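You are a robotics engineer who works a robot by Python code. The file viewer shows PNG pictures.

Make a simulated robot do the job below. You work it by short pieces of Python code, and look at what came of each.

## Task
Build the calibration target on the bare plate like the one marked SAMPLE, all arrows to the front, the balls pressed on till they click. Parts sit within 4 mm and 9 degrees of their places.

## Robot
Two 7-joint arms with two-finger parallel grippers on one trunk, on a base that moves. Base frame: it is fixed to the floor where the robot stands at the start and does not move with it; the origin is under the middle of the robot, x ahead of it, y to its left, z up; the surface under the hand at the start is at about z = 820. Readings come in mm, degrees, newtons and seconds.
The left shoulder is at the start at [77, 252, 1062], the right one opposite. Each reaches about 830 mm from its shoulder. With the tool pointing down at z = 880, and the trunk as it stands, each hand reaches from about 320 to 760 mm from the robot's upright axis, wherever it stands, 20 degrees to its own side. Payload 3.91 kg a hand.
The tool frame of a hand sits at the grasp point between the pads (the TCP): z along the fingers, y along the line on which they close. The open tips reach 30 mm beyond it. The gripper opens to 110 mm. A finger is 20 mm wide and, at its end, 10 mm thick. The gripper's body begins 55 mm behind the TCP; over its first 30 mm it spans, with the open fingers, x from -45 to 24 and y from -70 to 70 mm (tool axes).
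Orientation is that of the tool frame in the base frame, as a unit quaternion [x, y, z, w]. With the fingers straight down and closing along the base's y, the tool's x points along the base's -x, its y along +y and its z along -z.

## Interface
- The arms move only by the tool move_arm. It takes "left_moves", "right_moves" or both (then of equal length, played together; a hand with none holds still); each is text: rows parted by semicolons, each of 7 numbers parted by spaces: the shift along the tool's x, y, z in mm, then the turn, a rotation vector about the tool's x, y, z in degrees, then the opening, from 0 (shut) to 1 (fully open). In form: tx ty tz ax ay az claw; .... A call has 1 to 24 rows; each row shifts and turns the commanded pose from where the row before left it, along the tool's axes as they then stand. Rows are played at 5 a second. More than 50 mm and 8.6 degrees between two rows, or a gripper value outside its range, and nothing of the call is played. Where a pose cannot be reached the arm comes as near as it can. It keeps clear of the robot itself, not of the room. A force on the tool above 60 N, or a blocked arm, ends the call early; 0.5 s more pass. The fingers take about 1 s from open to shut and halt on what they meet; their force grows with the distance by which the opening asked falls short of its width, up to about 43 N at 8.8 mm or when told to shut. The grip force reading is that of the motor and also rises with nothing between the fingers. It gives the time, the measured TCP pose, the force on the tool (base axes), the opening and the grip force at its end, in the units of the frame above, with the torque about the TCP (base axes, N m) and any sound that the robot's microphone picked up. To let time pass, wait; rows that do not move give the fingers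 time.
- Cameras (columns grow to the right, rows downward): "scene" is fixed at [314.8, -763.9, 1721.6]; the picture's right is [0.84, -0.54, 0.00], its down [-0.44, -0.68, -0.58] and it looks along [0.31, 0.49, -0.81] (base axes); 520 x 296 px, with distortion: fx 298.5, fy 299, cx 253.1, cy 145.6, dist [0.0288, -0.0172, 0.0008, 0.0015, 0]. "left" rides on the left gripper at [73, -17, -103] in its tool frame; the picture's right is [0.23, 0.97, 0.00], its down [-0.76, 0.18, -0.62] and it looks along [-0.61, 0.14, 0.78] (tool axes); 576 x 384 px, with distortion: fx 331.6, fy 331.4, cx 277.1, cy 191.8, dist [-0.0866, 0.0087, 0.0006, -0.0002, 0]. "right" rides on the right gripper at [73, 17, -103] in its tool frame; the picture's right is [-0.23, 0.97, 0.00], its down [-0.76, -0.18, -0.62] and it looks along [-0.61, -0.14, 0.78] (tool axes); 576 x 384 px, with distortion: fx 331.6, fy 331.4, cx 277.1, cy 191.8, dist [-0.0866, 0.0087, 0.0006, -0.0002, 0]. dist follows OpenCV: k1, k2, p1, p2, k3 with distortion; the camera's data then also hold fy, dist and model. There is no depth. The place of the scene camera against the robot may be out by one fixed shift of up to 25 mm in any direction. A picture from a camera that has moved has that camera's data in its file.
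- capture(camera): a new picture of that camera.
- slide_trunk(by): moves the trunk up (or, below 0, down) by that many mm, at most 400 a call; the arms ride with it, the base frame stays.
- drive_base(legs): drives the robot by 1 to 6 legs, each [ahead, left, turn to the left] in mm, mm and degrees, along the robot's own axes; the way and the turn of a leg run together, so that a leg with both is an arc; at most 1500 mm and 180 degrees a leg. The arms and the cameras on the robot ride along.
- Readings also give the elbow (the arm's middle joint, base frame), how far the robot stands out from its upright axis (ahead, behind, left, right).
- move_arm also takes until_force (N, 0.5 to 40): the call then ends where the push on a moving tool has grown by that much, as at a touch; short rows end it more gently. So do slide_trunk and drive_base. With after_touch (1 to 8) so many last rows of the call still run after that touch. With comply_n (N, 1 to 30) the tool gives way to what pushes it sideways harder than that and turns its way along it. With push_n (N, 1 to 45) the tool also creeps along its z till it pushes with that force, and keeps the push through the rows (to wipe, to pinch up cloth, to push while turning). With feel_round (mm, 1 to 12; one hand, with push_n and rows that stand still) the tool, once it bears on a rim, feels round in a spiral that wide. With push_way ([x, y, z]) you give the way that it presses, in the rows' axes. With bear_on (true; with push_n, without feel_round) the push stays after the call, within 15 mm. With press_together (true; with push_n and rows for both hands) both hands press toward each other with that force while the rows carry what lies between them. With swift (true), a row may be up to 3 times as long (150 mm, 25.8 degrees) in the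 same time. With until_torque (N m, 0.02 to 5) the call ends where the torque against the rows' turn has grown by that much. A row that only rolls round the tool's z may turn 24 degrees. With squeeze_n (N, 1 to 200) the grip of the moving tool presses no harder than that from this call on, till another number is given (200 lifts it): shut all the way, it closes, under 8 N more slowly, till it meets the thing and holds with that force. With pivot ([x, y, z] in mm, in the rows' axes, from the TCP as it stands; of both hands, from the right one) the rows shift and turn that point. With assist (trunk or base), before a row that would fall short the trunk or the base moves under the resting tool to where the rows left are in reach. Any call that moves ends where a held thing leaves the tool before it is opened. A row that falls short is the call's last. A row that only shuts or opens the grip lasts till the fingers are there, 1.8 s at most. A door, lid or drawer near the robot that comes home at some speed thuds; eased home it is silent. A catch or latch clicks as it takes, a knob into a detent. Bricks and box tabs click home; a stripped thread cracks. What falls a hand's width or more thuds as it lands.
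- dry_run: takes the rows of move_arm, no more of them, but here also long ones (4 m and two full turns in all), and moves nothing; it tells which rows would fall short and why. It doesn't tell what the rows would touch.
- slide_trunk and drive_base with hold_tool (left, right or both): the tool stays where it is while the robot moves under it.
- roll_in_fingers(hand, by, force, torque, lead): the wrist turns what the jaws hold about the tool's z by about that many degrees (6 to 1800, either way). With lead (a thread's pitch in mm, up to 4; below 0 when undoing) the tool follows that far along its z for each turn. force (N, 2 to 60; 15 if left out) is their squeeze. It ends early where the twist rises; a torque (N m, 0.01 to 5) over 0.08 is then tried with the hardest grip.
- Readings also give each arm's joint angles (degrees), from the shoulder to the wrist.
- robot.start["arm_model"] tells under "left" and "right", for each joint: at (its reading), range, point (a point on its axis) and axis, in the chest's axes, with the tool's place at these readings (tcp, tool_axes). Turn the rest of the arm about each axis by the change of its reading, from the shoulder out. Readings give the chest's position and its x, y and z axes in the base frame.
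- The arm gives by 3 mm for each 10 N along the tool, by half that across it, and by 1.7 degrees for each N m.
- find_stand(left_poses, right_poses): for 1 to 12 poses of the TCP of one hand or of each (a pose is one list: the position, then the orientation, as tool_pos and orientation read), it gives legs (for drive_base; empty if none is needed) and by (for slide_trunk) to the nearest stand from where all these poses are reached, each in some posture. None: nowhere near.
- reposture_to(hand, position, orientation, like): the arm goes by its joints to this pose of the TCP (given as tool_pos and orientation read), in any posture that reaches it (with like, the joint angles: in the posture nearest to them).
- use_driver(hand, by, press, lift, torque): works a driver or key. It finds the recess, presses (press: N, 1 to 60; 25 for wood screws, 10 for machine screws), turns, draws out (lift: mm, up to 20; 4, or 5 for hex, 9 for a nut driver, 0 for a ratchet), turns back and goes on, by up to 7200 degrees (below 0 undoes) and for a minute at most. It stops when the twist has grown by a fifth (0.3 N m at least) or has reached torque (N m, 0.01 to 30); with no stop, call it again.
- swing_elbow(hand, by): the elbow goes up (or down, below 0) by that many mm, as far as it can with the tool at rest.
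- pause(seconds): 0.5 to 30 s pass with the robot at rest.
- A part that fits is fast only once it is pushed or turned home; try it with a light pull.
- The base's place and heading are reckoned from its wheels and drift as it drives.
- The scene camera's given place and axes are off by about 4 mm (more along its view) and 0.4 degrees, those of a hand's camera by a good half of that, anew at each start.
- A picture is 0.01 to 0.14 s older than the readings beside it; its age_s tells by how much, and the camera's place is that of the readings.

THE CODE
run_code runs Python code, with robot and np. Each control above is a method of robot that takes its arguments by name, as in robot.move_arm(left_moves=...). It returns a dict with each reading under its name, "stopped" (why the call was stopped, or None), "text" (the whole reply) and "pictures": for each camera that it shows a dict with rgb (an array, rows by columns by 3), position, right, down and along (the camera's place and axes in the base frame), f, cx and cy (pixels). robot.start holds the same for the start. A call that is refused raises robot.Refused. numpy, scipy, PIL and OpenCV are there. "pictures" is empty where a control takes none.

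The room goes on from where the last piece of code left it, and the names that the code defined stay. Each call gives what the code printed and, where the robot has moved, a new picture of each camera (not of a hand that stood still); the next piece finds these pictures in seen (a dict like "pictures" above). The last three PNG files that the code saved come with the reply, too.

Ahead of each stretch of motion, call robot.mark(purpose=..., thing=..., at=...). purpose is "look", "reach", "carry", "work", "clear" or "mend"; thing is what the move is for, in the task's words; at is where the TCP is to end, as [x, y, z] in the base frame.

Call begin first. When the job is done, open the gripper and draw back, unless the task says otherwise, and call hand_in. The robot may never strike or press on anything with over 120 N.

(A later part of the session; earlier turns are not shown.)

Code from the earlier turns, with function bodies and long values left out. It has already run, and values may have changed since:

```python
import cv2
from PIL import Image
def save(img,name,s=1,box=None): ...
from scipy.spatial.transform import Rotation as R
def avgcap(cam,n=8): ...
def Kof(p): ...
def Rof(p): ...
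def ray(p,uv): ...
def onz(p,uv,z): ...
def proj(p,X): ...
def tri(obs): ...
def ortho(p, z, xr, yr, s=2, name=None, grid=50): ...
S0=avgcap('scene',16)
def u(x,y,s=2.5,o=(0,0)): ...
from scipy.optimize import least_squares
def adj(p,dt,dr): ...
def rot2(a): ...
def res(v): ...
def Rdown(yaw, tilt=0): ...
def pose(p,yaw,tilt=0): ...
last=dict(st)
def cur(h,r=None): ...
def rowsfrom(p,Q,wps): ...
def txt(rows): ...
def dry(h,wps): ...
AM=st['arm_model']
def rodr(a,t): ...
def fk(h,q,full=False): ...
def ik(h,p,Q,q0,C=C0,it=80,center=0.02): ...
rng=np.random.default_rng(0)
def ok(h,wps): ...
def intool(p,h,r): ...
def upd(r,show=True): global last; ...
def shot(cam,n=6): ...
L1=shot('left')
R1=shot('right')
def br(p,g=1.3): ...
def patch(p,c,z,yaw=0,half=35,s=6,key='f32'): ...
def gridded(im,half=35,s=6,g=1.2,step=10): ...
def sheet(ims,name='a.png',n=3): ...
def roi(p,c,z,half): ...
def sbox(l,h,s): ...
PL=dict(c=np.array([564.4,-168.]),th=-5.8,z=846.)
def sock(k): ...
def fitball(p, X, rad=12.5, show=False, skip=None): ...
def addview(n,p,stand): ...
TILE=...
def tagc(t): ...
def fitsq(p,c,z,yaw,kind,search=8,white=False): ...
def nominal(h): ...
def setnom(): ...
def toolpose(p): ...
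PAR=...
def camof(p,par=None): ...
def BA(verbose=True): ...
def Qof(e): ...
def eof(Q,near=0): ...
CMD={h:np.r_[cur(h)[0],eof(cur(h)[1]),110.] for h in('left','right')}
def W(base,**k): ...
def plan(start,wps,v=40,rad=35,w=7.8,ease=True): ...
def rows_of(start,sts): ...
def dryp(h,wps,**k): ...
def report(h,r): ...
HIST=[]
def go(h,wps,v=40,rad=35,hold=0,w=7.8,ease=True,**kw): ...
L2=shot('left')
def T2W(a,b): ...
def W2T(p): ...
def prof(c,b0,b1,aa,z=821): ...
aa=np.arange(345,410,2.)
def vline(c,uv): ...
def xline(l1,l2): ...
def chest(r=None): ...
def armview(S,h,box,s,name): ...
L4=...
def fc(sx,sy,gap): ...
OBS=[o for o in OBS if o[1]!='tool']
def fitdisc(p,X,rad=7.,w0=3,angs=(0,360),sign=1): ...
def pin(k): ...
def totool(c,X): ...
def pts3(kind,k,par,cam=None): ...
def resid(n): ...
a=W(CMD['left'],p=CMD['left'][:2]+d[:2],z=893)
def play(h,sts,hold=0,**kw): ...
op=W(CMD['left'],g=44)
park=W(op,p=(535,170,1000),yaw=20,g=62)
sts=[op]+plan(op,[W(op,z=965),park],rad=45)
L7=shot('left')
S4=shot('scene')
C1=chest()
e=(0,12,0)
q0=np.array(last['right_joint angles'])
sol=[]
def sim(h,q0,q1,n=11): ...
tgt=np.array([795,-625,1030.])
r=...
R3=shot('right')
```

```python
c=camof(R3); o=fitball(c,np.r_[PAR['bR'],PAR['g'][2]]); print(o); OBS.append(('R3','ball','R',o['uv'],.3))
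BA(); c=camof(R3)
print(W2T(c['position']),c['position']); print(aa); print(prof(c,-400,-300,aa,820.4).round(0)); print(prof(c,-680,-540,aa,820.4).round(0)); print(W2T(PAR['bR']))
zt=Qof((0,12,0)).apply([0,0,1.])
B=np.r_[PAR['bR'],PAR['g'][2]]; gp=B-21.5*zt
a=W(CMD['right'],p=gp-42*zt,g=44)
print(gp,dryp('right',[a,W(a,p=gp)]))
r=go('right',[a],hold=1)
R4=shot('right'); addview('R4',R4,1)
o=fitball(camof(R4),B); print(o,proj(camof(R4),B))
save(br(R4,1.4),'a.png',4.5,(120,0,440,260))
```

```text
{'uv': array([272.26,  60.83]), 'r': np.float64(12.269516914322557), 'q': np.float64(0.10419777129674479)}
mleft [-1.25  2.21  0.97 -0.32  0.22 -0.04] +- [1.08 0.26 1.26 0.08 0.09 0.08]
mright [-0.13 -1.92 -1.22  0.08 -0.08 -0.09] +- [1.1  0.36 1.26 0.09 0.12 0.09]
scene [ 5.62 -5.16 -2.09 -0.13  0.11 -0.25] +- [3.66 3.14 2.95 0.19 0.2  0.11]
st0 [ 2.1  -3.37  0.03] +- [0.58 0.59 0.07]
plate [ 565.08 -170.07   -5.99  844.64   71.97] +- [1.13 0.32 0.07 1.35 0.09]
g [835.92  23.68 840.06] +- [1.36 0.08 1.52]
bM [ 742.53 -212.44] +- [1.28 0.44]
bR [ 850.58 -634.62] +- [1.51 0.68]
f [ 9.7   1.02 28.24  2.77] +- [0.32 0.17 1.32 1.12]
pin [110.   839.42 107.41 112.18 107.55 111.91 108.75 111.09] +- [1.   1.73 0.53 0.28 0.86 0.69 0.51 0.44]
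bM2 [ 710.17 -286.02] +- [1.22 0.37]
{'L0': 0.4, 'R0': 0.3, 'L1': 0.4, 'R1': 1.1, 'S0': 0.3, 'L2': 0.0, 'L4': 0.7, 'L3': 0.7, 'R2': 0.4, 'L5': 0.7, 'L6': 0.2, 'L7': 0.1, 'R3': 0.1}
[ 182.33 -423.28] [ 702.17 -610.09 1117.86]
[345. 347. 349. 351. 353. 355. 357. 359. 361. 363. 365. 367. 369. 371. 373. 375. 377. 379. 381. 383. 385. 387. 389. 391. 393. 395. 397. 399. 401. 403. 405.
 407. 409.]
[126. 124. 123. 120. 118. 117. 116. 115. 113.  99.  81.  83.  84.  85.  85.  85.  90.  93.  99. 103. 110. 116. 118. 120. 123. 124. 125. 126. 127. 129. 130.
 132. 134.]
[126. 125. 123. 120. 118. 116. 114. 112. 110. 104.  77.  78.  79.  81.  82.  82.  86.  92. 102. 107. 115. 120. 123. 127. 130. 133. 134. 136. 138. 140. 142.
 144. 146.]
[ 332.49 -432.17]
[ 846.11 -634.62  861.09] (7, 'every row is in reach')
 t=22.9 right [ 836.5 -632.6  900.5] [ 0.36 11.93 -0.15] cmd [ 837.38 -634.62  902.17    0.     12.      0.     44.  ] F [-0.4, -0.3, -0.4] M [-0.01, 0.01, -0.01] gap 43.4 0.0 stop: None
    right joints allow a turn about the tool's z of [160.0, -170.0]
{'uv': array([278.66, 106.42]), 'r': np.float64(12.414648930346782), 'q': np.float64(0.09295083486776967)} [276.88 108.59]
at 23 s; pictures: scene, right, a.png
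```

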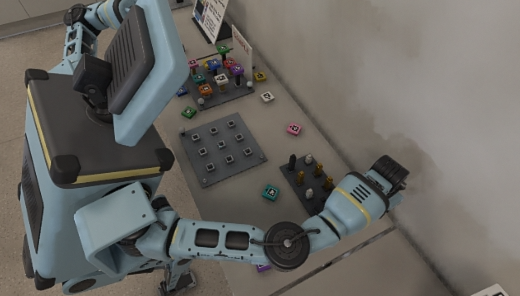

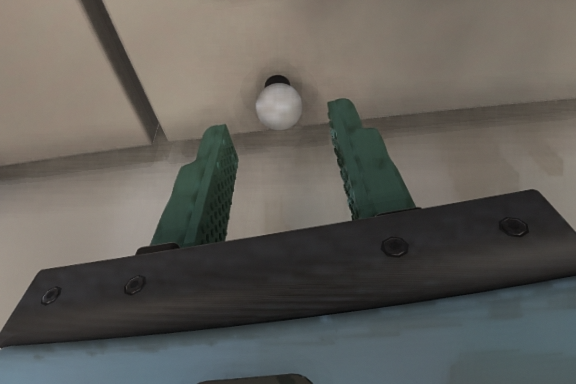

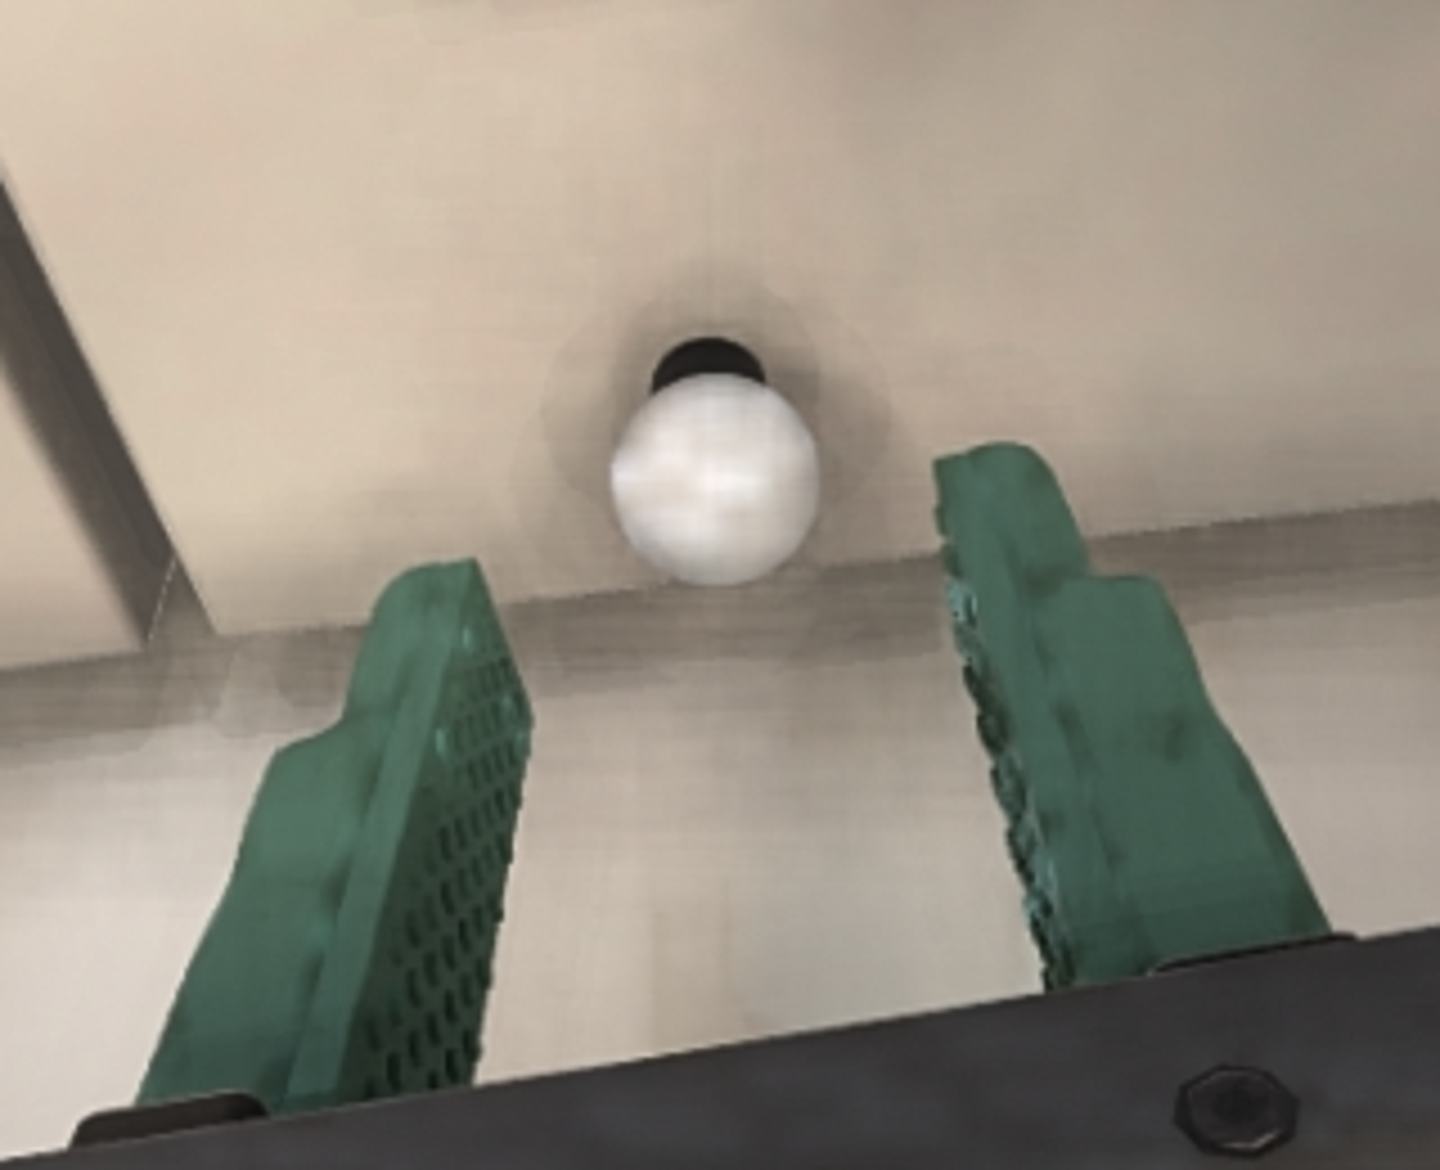

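```python
OBS.append(('R4','ball','R',o['uv'],.3))
for sx,sy,uv,s in[(1,-1,u(475,557,4.5,(120,0)),.5),(1,1,u(934,459,4.5,(120,0)),.5),(-1,-1,u(534,720,4.5,(120,0)),3)]: OBS.append(('R4','tool',fc(sx,sy,43.4),np.array(uv),s))
BA(False); c=camof(R4); B=np.r_[PAR['bR'],PAR['g'][2]]; bt=totool(c,B); print(bt,PAR['mright'],c['T'][0])
a=W(CMD['right'],p=CMD['right'][:3]+c['T'][1]@(bt-[0,0,21.5]))
r=play('right',plan(CMD['right'],[a],v=22)+[W(a,g=0)])
R5=shot('right'); addview('R5',R5,1)
save(br(R5,1.4),'a.png',4.5,(120,0,440,260))
c5r=camof(R5); o=fitball(c5r,B); print(o,proj(c5r,B)); ballR_uv=o['uv']; print(totool(c5r,onz(c5r,ballR_uv,B[2])))
```

```text
[-0.45 -1.24 63.05] [-0.24 -2.12 -1.19  0.06 -0.05 -0.08] [ 836.69 -632.74  901.38]
 t=24.6 right [ 844.9 -635.9  860.4] [ 0.37 12.05 -0.27] cmd [ 846.38 -635.93  861.6     0.     12.      0.      0.  ] F [0.6, 0.3, 0.6] M [0.01, -0.01, 0.0] gap 22.5 43.2 stop: None
    right joints allow a turn about the tool's z of [170.0, -170.0]
{'uv': array([281.26, 146.82]), 'r': np.float64(12.488358443933667), 'q': np.float64(0.10812990404870249)} [285.17 145.05]
[-0.73 -0.29 21.06]
at 25 s; pictures: scene, right, a.png
```

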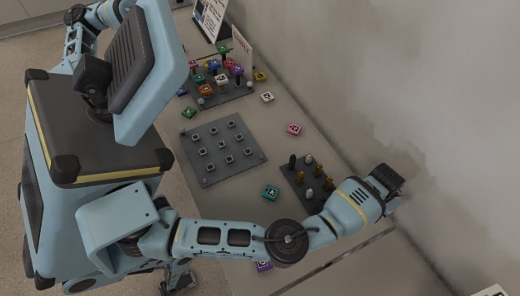

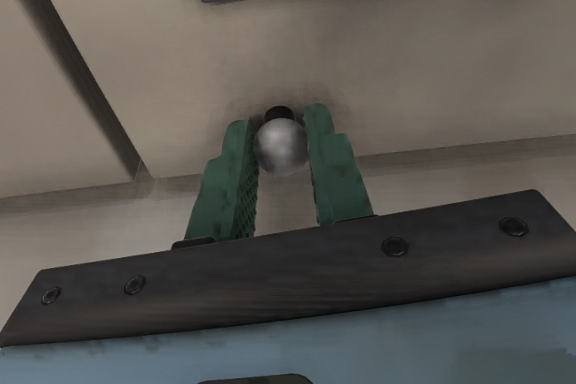

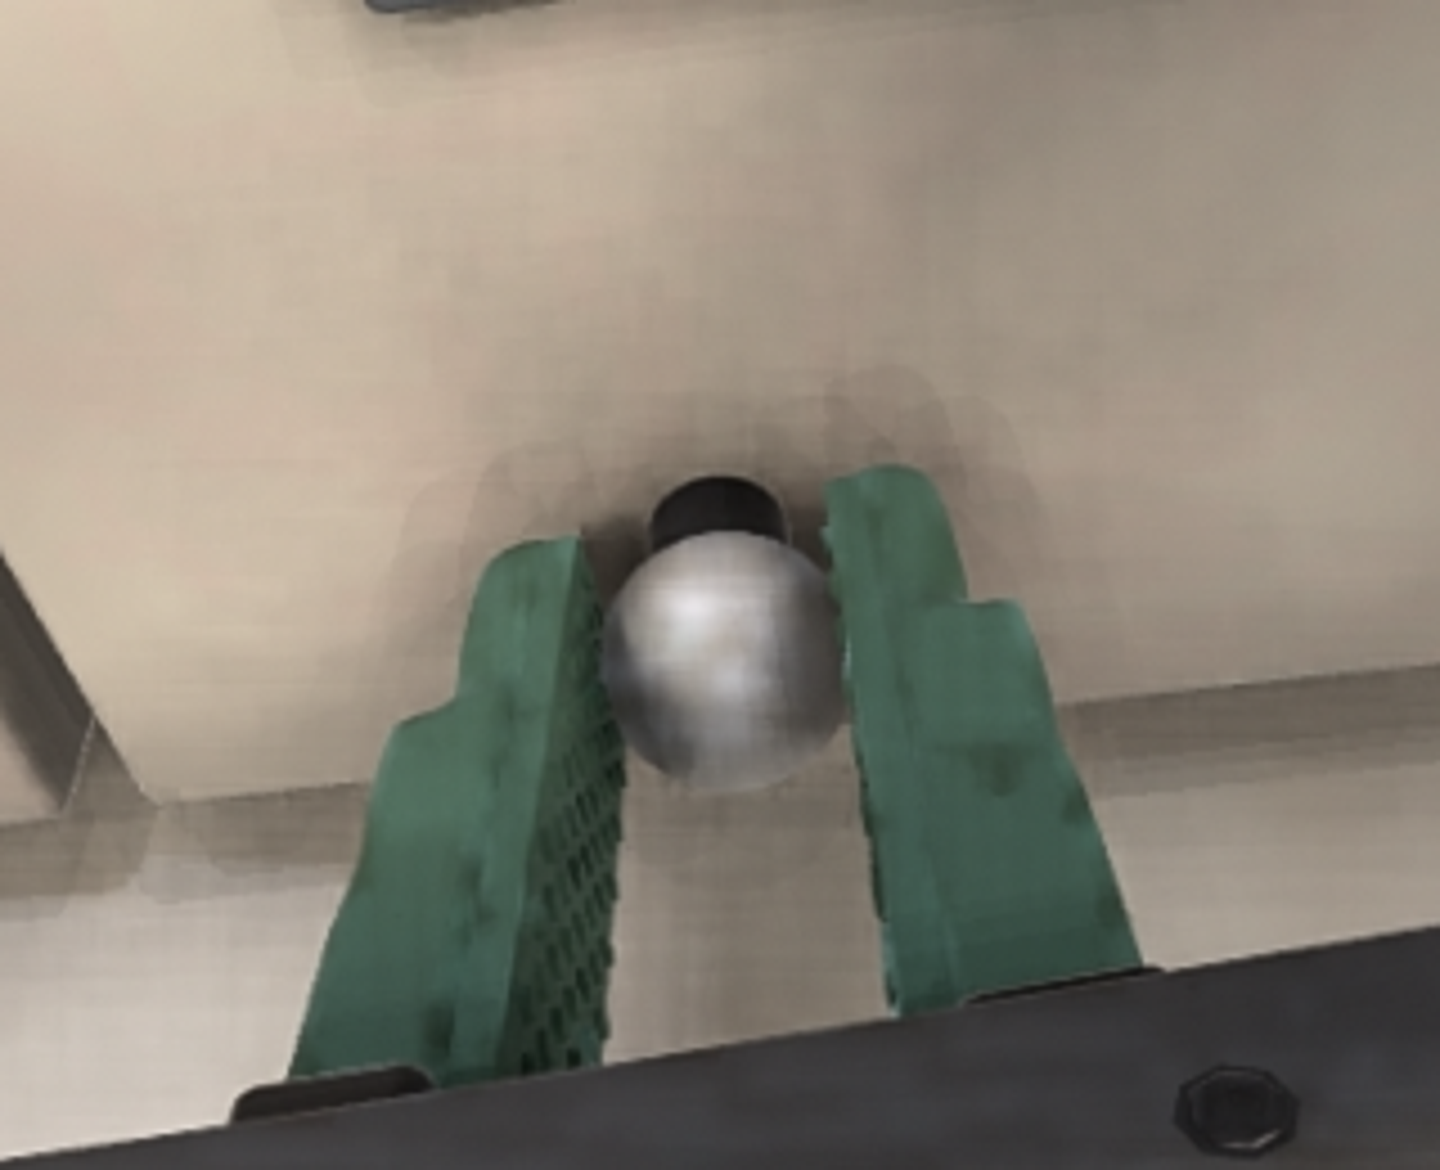

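```python
bR_tool=totool(c5r,onz(c5r,ballR_uv,B[2])); off=Qof((0,12,0)).apply(bR_tool)
seat=pin('BR')+[0,0,19.4]-off; print(seat)
robot.mark(purpose='carry',thing='ball',at=list(seat))
s=CMD['right']; wps=[W(s,x=s[0]-18,z=1000),W(s,p=(seat[0],seat[1],1000)),W(s,p=seat,dz=26)]
print(dryp('right',wps,rad=[45,40]))
r=go('right',wps,rad=[45,40])
R6=shot('right'); addview('R6',R6,1)
save(br(R6,1.4),'a.png',4.5,(120,0,440,260))
c=camof(R6); o=fitdisc(c,pin('BR'),angs=(70,290)); print(o,pin('BR'))
```

```text
[ 656.62 -291.59  879.1 ]
(17, 'every row is in reach')
 t=28.5 right [ 654.9 -292.3  904.4] [ 0.26 12.06 -0.26] cmd [ 656.62 -291.59  905.1     0.     12.      0.      0.  ] F [0.0, -0.1, 0.3] M [0.03, 0.02, 0.03] gap 22.5 42.8 stop: None
    right joints allow a turn about the tool's z of [100.0, -250.0]
{'c': array([ 660.94, -292.65]), 'r': np.float64(7.007368101767219), 'uv': array([275.62,  90.11]), 'q': np.float64(0.04906069227363785)} [ 661.71 -291.88  839.25]
at 28 s; pictures: scene, right, a.png
```

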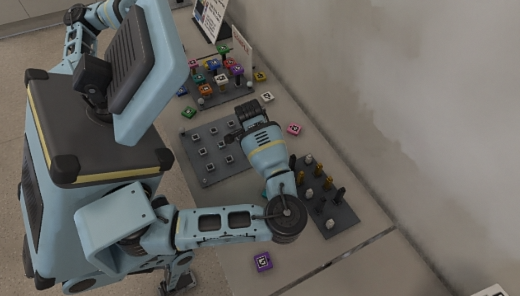

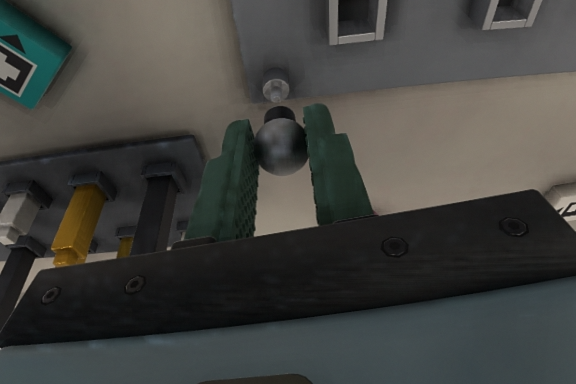

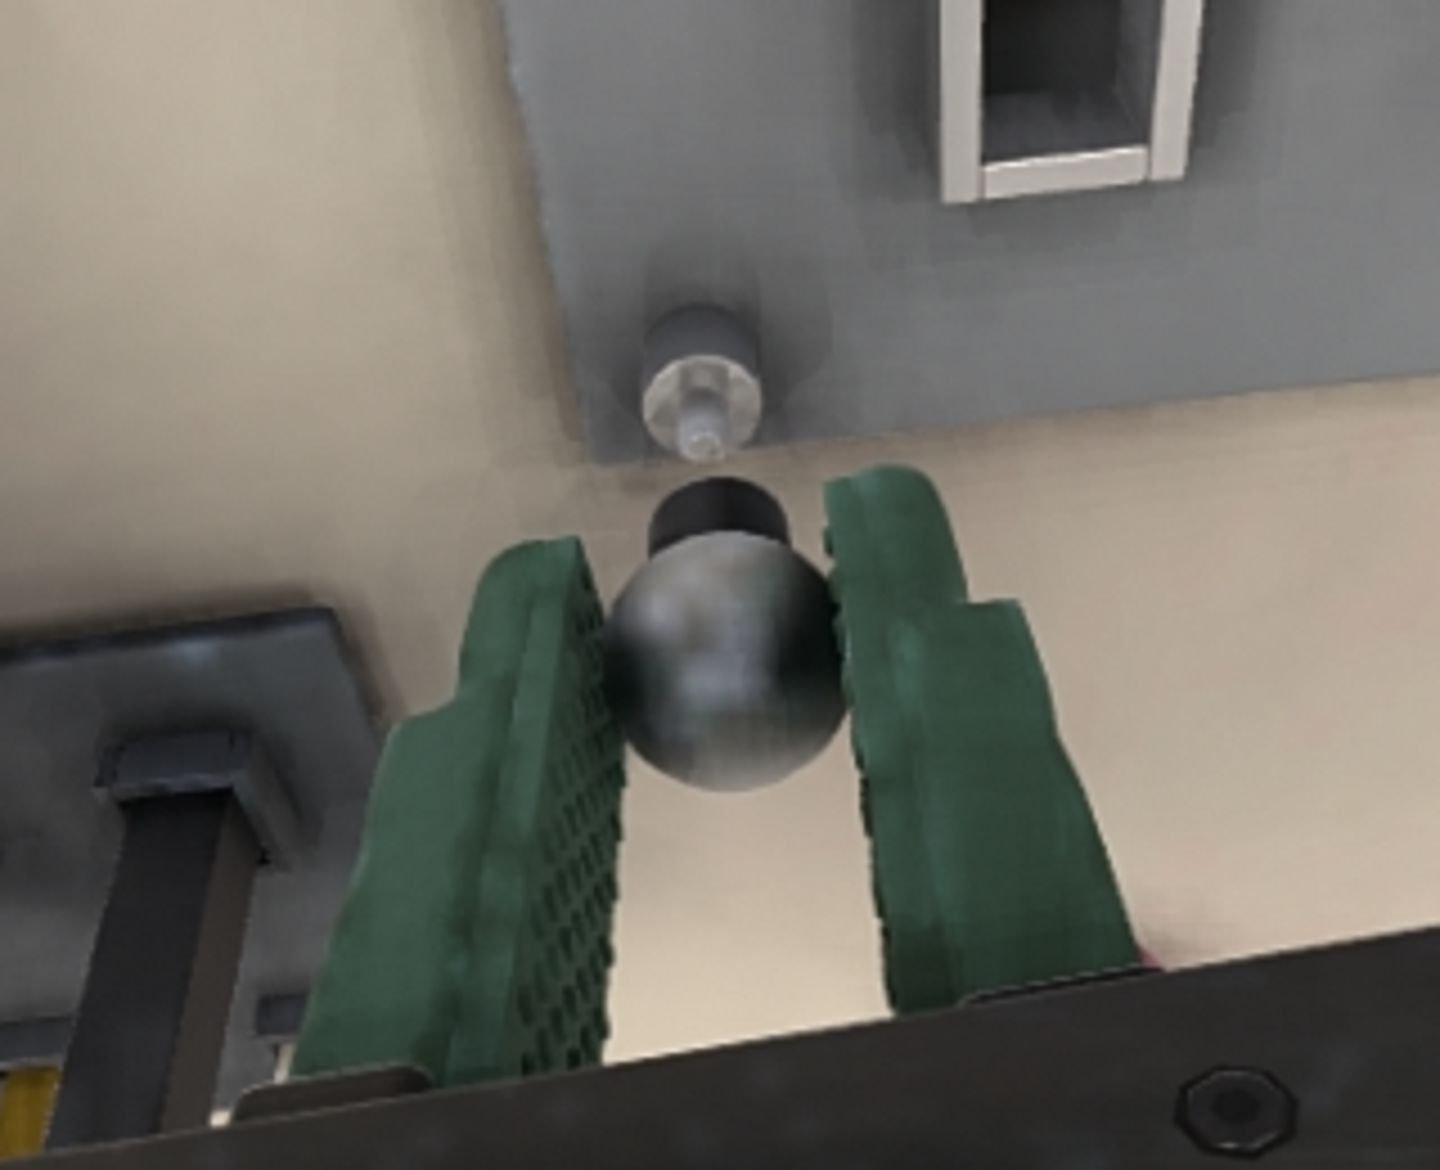

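```python
OBS.append(('R6','pin','BR',o['uv'],.3)); puv=o['uv']; BA(False); print(PAR['pin'],PAR['plate'])
c=camof(R6); c5r=camof(R5); bR_tool=totool(c5r,onz(c5r,ballR_uv,PAR['g'][2]))
d=onz(c,puv,PAR['pin'][1])-(c['T'][0]+c['T'][1]@bR_tool); print(d)
a=W(CMD['right'],p=CMD['right'][:2]+d[:2],z=893)
robot.mark(purpose='work',thing='ball',at=[a[0],a[1],879])
r=play('right',[W(a,z=899),a]+[W(a,z=z) for z in np.arange(890,873,-2.)],until_force=10)
```

```text
[110.   838.65 107.3  112.23 107.42 111.87 108.79 111.29] [ 565.28 -170.11   -5.99  844.14   71.98]
[  0.59  -0.8  -45.12]
 t=31.4 right [ 656.  -291.1  879.2] [ 0.36 12.05 -0.15] cmd [ 657.21 -292.39  879.2     0.     12.      0.      0.  ] F [-2.3, 1.2, 1.4] M [0.08, 0.02, 0.03] gap 22.5 43.1 stop: stopped in row 11 (right hand): the force on the tool changed by as much as was asked; the commanded pose now lies on the row's line, as far along as the tool got
    right joints allow a turn about the tool's z of [100.0, -250.0]
    heard snap
at 31 s; pictures: scene, right
```

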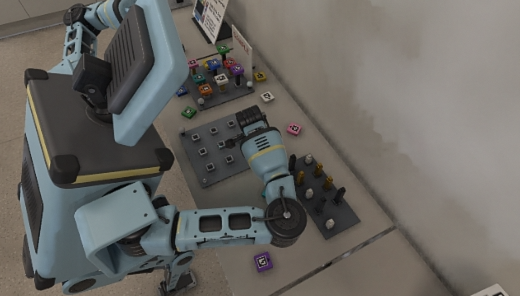

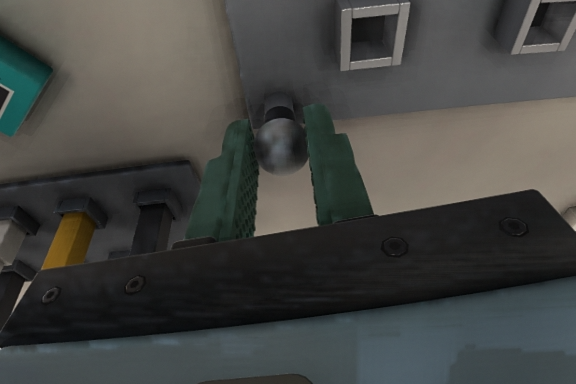

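```python
r=play('right',[W(CMD['right'],dz=1.8)],hold=2,until_force=5)
R7=shot('right'); addview('R7',R7,1)
save(br(R7,1.7),'a.png',6,(0,140,230,310))
save(br(L2,1.2),'b.png',10,(0,0,110,80))
save(br(R1,1.6),'c.png',6,(225,150,455,240))
```

```text
t=32.1 right [ 656.  -291.1  879.2] [ 0.36 11.93 -0.15] cmd [ 657.21 -292.39  881.      0.     12.      0.      0.  ] F [-2.7, 1.1, -1.2] M [0.06, 0.02, 0.0] gap 22.5 42.5 stop: None
    left_mean force [0.42, -0.24, -0.17]
    right_mean force [-2.19, 1.88, -1.51]
    right joints allow a turn about the tool's z of [100.0, -250.0]
at 32 s; pictures: scene, a.png, b.png, c.png
```

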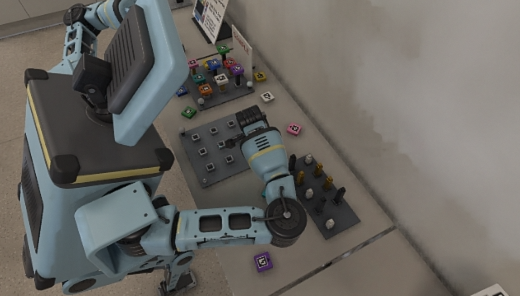

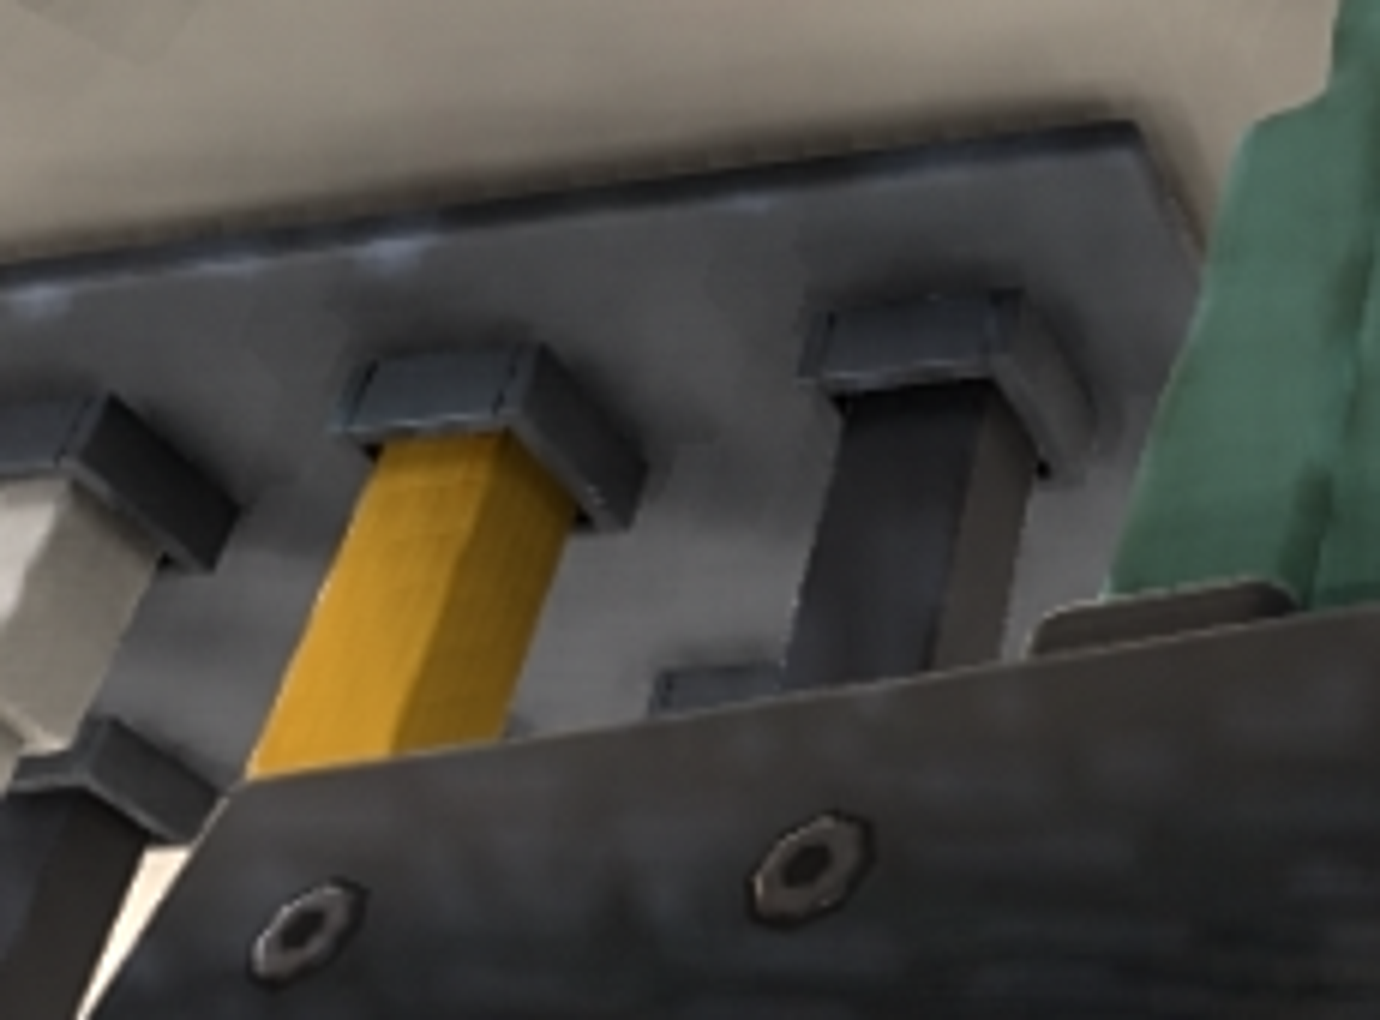

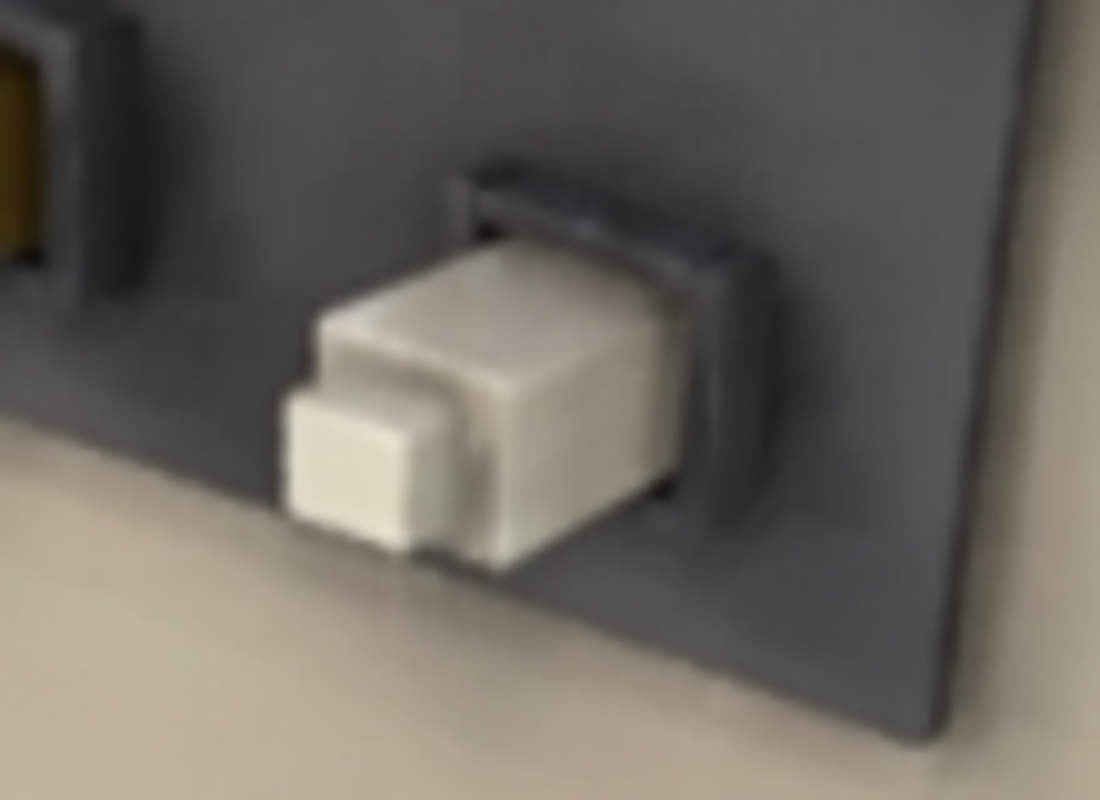

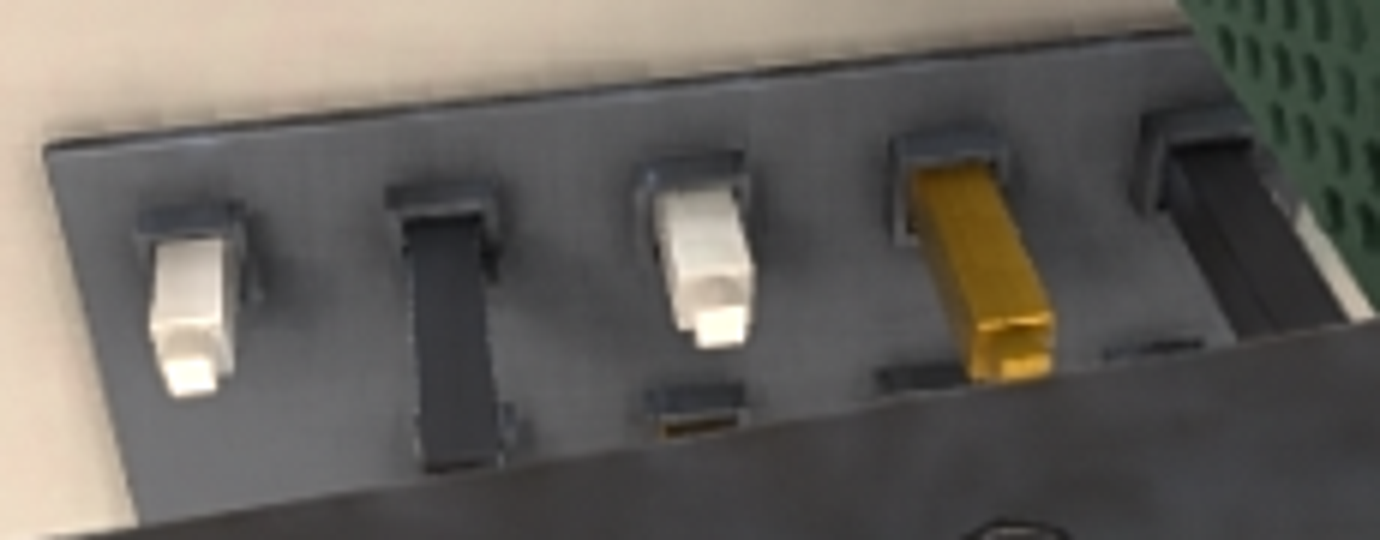

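```python
Sc=camof(S0); cR1=camof(R1); cL1=camof(L1); cL2=camof(L2); cR6=camof(R6); cR7=camof(R7)
us=lambda x,y:u(x,y,11,(260,135)); ur=lambda x,y:u(x,y,6,(225,150))
for nm,obs in dict(wF3=[(cR1,ur(721,327)),(Sc,us(557,604))],wF5=[(cR1,ur(191,376)),(Sc,us(785,940))],gF2=[(cR1,ur(1026,367)),(Sc,us(459,413)),(cL1,u(1497-1487,998-713,2.6))],
   wB1=[(cL2,u(344,476,10)),(Sc,us(549,219))],gB2=[(cL1,u(1497-1468,998-577,2.6)),(Sc,us(661,326))],kF1=[(cL1,u(1497-1387,998-652,2.6)),(Sc,us(369,226))]).items():
    X,e=tri(obs); print(nm,X,W2T(X),e)
for z in(868,872,876):
    q=onz(cL2,[u(*p_,10) for p_ in((285,400),(405,432),(400,556),(287,515))],z); print(z,[W2T(x) for x in q])
for z in(860,864,868):
    q=onz(cL2,[u(*p_,10) for p_ in((320,320),(510,385),(497,572))],z); print(z,[W2T(x) for x in q])
u7=lambda x,y:u(x,y,6,(0,140))
print('rack rims',[W2T(onz(cR7,u7(*p_),835)) for p_ in((335,430),(510,410),(628,530),(800,380),(1005,355),(1085,475))])
for nm,pts in dict(w=[(557,604),(785,940),(549,219)],g=[(459,413),(661,326),(770,472)],k=[(369,226),(708,700),(917,593)]).items():
    z=dict(w=874,g=896,k=918)[nm]; print(nm,[W2T(onz(Sc,us(*p_),z)) for p_ in pts])
```

```text
wF3 [ 708.02 -498.28  869.67] [ 176.26 -311.45] [array([0.3, 0.2]), array([0. , 0.1])]
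wF5 [ 695.33 -609.32  870.56] [ 175.25 -423.21] [array([0.3, 0.2]), array([-0. ,  0.1])]
gF2 [ 713.42 -441.34  890.9 ] [ 175.68 -254.26] [array([0. , 0.1]), array([-0.1,  0.1]), array([0.1, 0.2])]
wB1 [ 788.36 -394.31  873.04] [ 245.29 -199.65] [array([-0.1,  0.4]), array([-0.1,  0. ])]
gB2 [ 782.4  -449.92  891.21] [ 245.18 -255.58] [array([-0. , -0.1]), array([ 0., -0.])]
kF1 [ 718.22 -386.96  915.51] [ 174.77 -199.67] [array([0. , 0.9]), array([-0.2,  0.2])]
868 [array([ 243.04, -207.28]), array([ 242.06, -197.68]), array([ 252.58, -197.74]), array([ 252.59, -206.97])]
872 [array([ 241.05, -204.93]), array([ 240.08, -195.48]), array([ 250.44, -195.55]), array([ 250.45, -204.63])]
876 [array([ 239.05, -202.59]), array([ 238.1 , -193.28]), array([ 248.3 , -193.35]), array([ 248.31, -202.3 ])]
860 [array([ 239.29, -209.25]), array([ 238.86, -193.76]), array([ 255.15, -194.04])]
864 [array([ 237.41, -206.95]), array([ 236.98, -191.69]), array([ 253.04, -191.97])]
868 [array([ 235.53, -204.65]), array([ 235.11, -189.61]), array([ 250.92, -189.89])]
rack rims [array([ 163.9 , -266.02]), array([ 163.81, -244.42]), array([ 187.69, -243.49]), array([ 164.16, -210.71]), array([ 163.76, -187.69]), array([ 186.01, -186.73])]
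w [array([ 174.7 , -312.57]), array([ 174.15, -423.68]), array([ 245.15, -200.06])]
g [array([ 173.89, -256.31]), array([ 242.65, -257.73]), array([ 242.61, -312.48])]
k [array([ 174.65, -200.52]), array([ 176.34, -370.38]), array([ 244.89, -369.32])]
at 32 s; pictures: none, as the robot has not moved
```

```python
def boxedges(h,z0,z1,camloc,top=True,bottom=False,zvis=None):
    cs=np.array([[h,h],[h,-h],[-h,-h],[-h,h]],float); nrm=np.array([[1,0],[0,-1],[-1,0],[0,1]],float); segs=[]
    vis=[(camloc[:2]-nrm[i]*h)@nrm[i]>0 for i in range(4)]
    for i in range(4):
        j=(i+1)%4
        if top: segs.append((np.r_[cs[i],z1],np.r_[cs[j],z1],vis[i]))
        if bottom and vis[i]: segs.append((np.r_[cs[i],z0],np.r_[cs[j],z0],True))
        if vis[i] or vis[i-1]: segs.append((np.r_[cs[i],zvis if zvis is not None else z0],np.r_[cs[i],z1],True))
    return segs
def hidden(P_,camloc,boxes):
    out=np.zeros(len(P_),bool)
    for lo,hi in boxes:
        d=camloc-P_; t1=(np.array(lo)+.25-P_)/d; t2=(np.array(hi)-.25-P_)/d
        tn=np.minimum(t1,t2).max(1); tf=np.maximum(t1,t2).min(1); out|=(tn<tf)&(tf>0)&(tn<1)
    return out
def handboxes(gap,m=.8):
    g=gap/2+.5; b=[((-45,-63,-95),(24.5+m,63,-54+m))]
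    for s in(1,-1):
        for th_,z1 in((10,30.5),(16,8),(19,-15)):
            ys=sorted([s*(g-m),s*(g+th_+m)]); b.append(((-10-m,ys[0],-60),(13+m,ys[1],z1+m)))
    return b
def edgefit(c,segs,boxes,X0,M0,free='xy',wins=(6,3,2),occ=True,prior=None,draw=None,thr=3.):
    # segs, boxes in the object's frame; X0,M0 its pose; free among x y z (object axes), r (yaw), a b (lean about x, y)
    P_=[];Dv=[]
    for A,B,_ in segs:
        n=max(3,int(np.linalg.norm(B-A)/1.0))
        for t in np.linspace(.12,.88,n): P_.append(A+(B-A)*t); Dv.append((B-A)/np.linalg.norm(B-A))
    P_=np.array(P_);Dv=np.array(Dv); keep=~hidden(P_,M0.T@(c['position']-X0),boxes)
    if occ and 'T' in c:
        t,M=c['T']; keep&=~hidden((X0+P_@M0.T-t)@M,M.T@(c['position']-t),handboxes(c['gap']))
    uv=proj(c,X0+P_@M0.T); H,W_=c['rgb'].shape[:2]; keep&=(uv[:,0]>3)&(uv[:,1]>3)&(uv[:,0]<W_-4)&(uv[:,1]<H-4)
    P_,Dv=P_[keep],Dv[keep]
    if len(P_)<8: return None
    img=np.log(c['f32']+15)*60
    def pose(v):
        d=dict(zip(free,v)); g=lambda k:d.get(k,0.)
        return X0+M0@np.array([g('x'),g('y'),g('z')]),M0@R.from_euler('xyz',[g('a'),g('b'),g('r')],degrees=True).as_matrix()
    def pr(v,Pp): X,M=pose(v); return proj(c,X+Pp@M.T)
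    v=np.zeros(len(free)); sg=np.array([(prior or {}).get(k,4.) for k in free])
    def profiles(v,w):
        uv=pr(v,P_); tg=pr(v,P_+Dv*.5)-uv; nr=np.c_[-tg[:,1],tg[:,0]]; nr/=np.linalg.norm(nr,axis=1,keepdims=True)
        t=np.arange(-w-.8,w+.81,.1); q=(uv[:,None]+nr[:,None]*t[None,:,None]).astype(np.float32)
        I=cv2.remap(img,q[...,0],q[...,1],cv2.INTER_CUBIC); G=np.linalg.norm(I[:,16:]-I[:,:-16],axis=2)/1.7
        return uv,nr,t[8:-8],G
    # coarse search over x, y
    uv,nr,t,G=profiles(v,wins[0]+2); Gc=np.minimum(G,15); ii=[free.index(k) for k in 'xy' if k in free]; best=(-1,v)
    import itertools
    sc=np.linalg.norm(X0-c['position'])/c['f']; gs=np.arange(-wins[0],wins[0]+.01,.5)*sc
    for ds in itertools.product(gs,repeat=len(ii)):
        vv=v.copy(); vv[ii]=ds; o=((pr(vv,P_)-uv)*nr).sum(1); s=Gc[np.arange(len(o)),np.clip(np.round((o-t[0])/.1).astype(int),0,len(t)-1)].mean()
        if s>best[0]: best=(s,vv)
    v=best[1]
    for w in wins[1:]+wins[-1:]:
        uv,nr,t,G=profiles(v,w); i=(G*np.exp(-(t/(1.5*w))**2)).argmax(1); g=G[np.arange(len(i)),i]; wt=np.clip((g-thr)/6,0,1); tg=uv+nr*t[i][:,None]
        f=least_squares(lambda v:np.r_[wt*((pr(v,P_)-tg)*nr).sum(1),v/sg*.5],v,loss='cauchy',f_scale=.4); v=f.x
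    X,M=pose(v); inl=(wt>.3)&(np.abs(f.fun[:len(wt)])<.5)
    if draw is not None:
        uv=pr(v,P_); lo=np.maximum(uv.min(0)-12,0).astype(int); hi=np.minimum(uv.max(0)+12,[W_,H]).astype(int); s=min(700/(hi-lo).max(),12)
        im=np.array(Image.fromarray(np.clip(255*(c['f32']/200)**.7,0,255).astype(np.uint8)).crop((*lo,*hi)).resize(tuple(((hi-lo)*s).astype(int)),Image.BICUBIC))
        for p_,k in zip(uv,inl): cv2.circle(im,tuple(((p_-lo+.5)*s).astype(int).tolist()),1,(0,255,0) if k else (255,0,0),-1)
        o=np.zeros((700,700,3),np.uint8); o[:im.shape[0],:im.shape[1]]=im[:700,:700]; draw.append(o)
    return dict(X=X,M=M,v=v,n=len(P_),inl=round(inl.mean(),2))
LEN={'w':39.,'g':61.,'k':83.}; TEN=8.; ZR=824.
def Mz(yaw): return R.from_euler('z',yaw,degrees=True).as_matrix()
def postfit(c,X0,col,M0=None,zvis=14,bottom=False,**k):
    M0=Mz(PL['th']) if M0 is None else M0; cl=M0.T@(c['position']-X0); L=LEN[col]
    segs=boxedges(8,0,L,cl,zvis=zvis,bottom=bottom)+boxedges(5,L,L+TEN,cl)
    return edgefit(c,segs,[((-8,-8,0),(8,8,L)),((-5,-5,L),(5,5,L+TEN))],np.array(X0,float),M0,**k)
th=PL['th']; eu=np.array([np.cos(np.radians(th)),np.sin(np.radians(th))]); ev=np.array([-eu[1],eu[0]])
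RACK={n:(np.r_[T2W(a_,b_),ZR],col) for n,(a_,b_,col) in dict(F1=(175.5,-199.3,'k'),F2=(175.5,-255.3,'g'),F3=(175.5,-311.3,'w'),F4=(175.5,-367.3,'k'),F5=(175.5,-423.3,'w'),B1=(245.4,-199.3,'w'),B2=(245.4,-255.3,'g'),B3=(245.4,-311.3,'g'),B4=(245.4,-367.3,'k')).items()}
D=[]
for c,n in((cL2,'B1'),(cR6,'F2'),(cR1,'F3'),(camof(L4),'F1')):
    o=postfit(c,*RACK[n],free='xyz',wins=(3,2,1.5),draw=D); print(n,o['v'],o['n'],o['inl'])
sheet(D,'a.png',2)
op=W(CMD['right'],g=42)
tgt=W(op,p=(*RACK['F1'][0][:2],960),yaw=-6,tilt=0,g=34)
sts=[op]+plan(op,[W(op,x=op[0]-8,z=975,tilt=8),W(tgt,z=975),tgt],rad=[35,14])
print(len(sts),robot.dry_run(right_moves=txt(rows_of(CMD['right'],sts)))['text'])
robot.mark(purpose='reach',thing='long black post',at=[tgt[0],tgt[1],876])
r=play('right',sts)
R8=shot('right'); addview('R8',R8,1); D=[]
o=postfit(camof(R8),*RACK['F1'],free='xyz',draw=D); print(o)
o2=postfit(camof(R8),*RACK['F2'],free='xyz',draw=D); print(o2)
sheet(D,'b.png',2)
```

```text
B1 [ 4.37 -5.53 -7.38] 183 0.86
F2 [ 6.59 -6.49 -3.18] 191 0.84
F3 [-1.36 -0.99  0.8 ] 190 0.71
F1 [ 3.94 -4.01 -1.  ] 239 0.63
8 every row is in reach
 t=34.4 right [ 719.  -386.6  961.3] [-5.96  0.11  0.12] cmd [ 719.01 -386.64  960.     -6.      0.      0.     34.  ] F [0.0, -0.1, -0.3] M [-0.02, -0.04, 0.01] gap 34.6 0.1 stop: None
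    right joints allow a turn about the tool's z of [110.0, -230.0]
{'X': array([ 719.42, -386.36,  826.02]), 'M': array([[ 0.99,  0.1 ,  0.  ],
       [-0.1 ,  0.99,  0.  ],
       [ 0.  ,  0.  ,  1.  ]]), 'v': array([0.38, 0.32, 2.02]), 'n': 323, 'inl': np.float64(0.51)}
{'X': array([ 715.87, -446.  ,  817.97]), 'M': array([[ 0.99,  0.1 ,  0.  ],
       [-0.1 ,  0.99,  0.  ],
       [ 0.  ,  0.  ,  1.  ]]), 'v': array([ 3.07, -3.37, -6.03]), 'n': 249, 'inl': np.float64(0.77)}
at 34 s; pictures: scene, right, a.png, b.png
```

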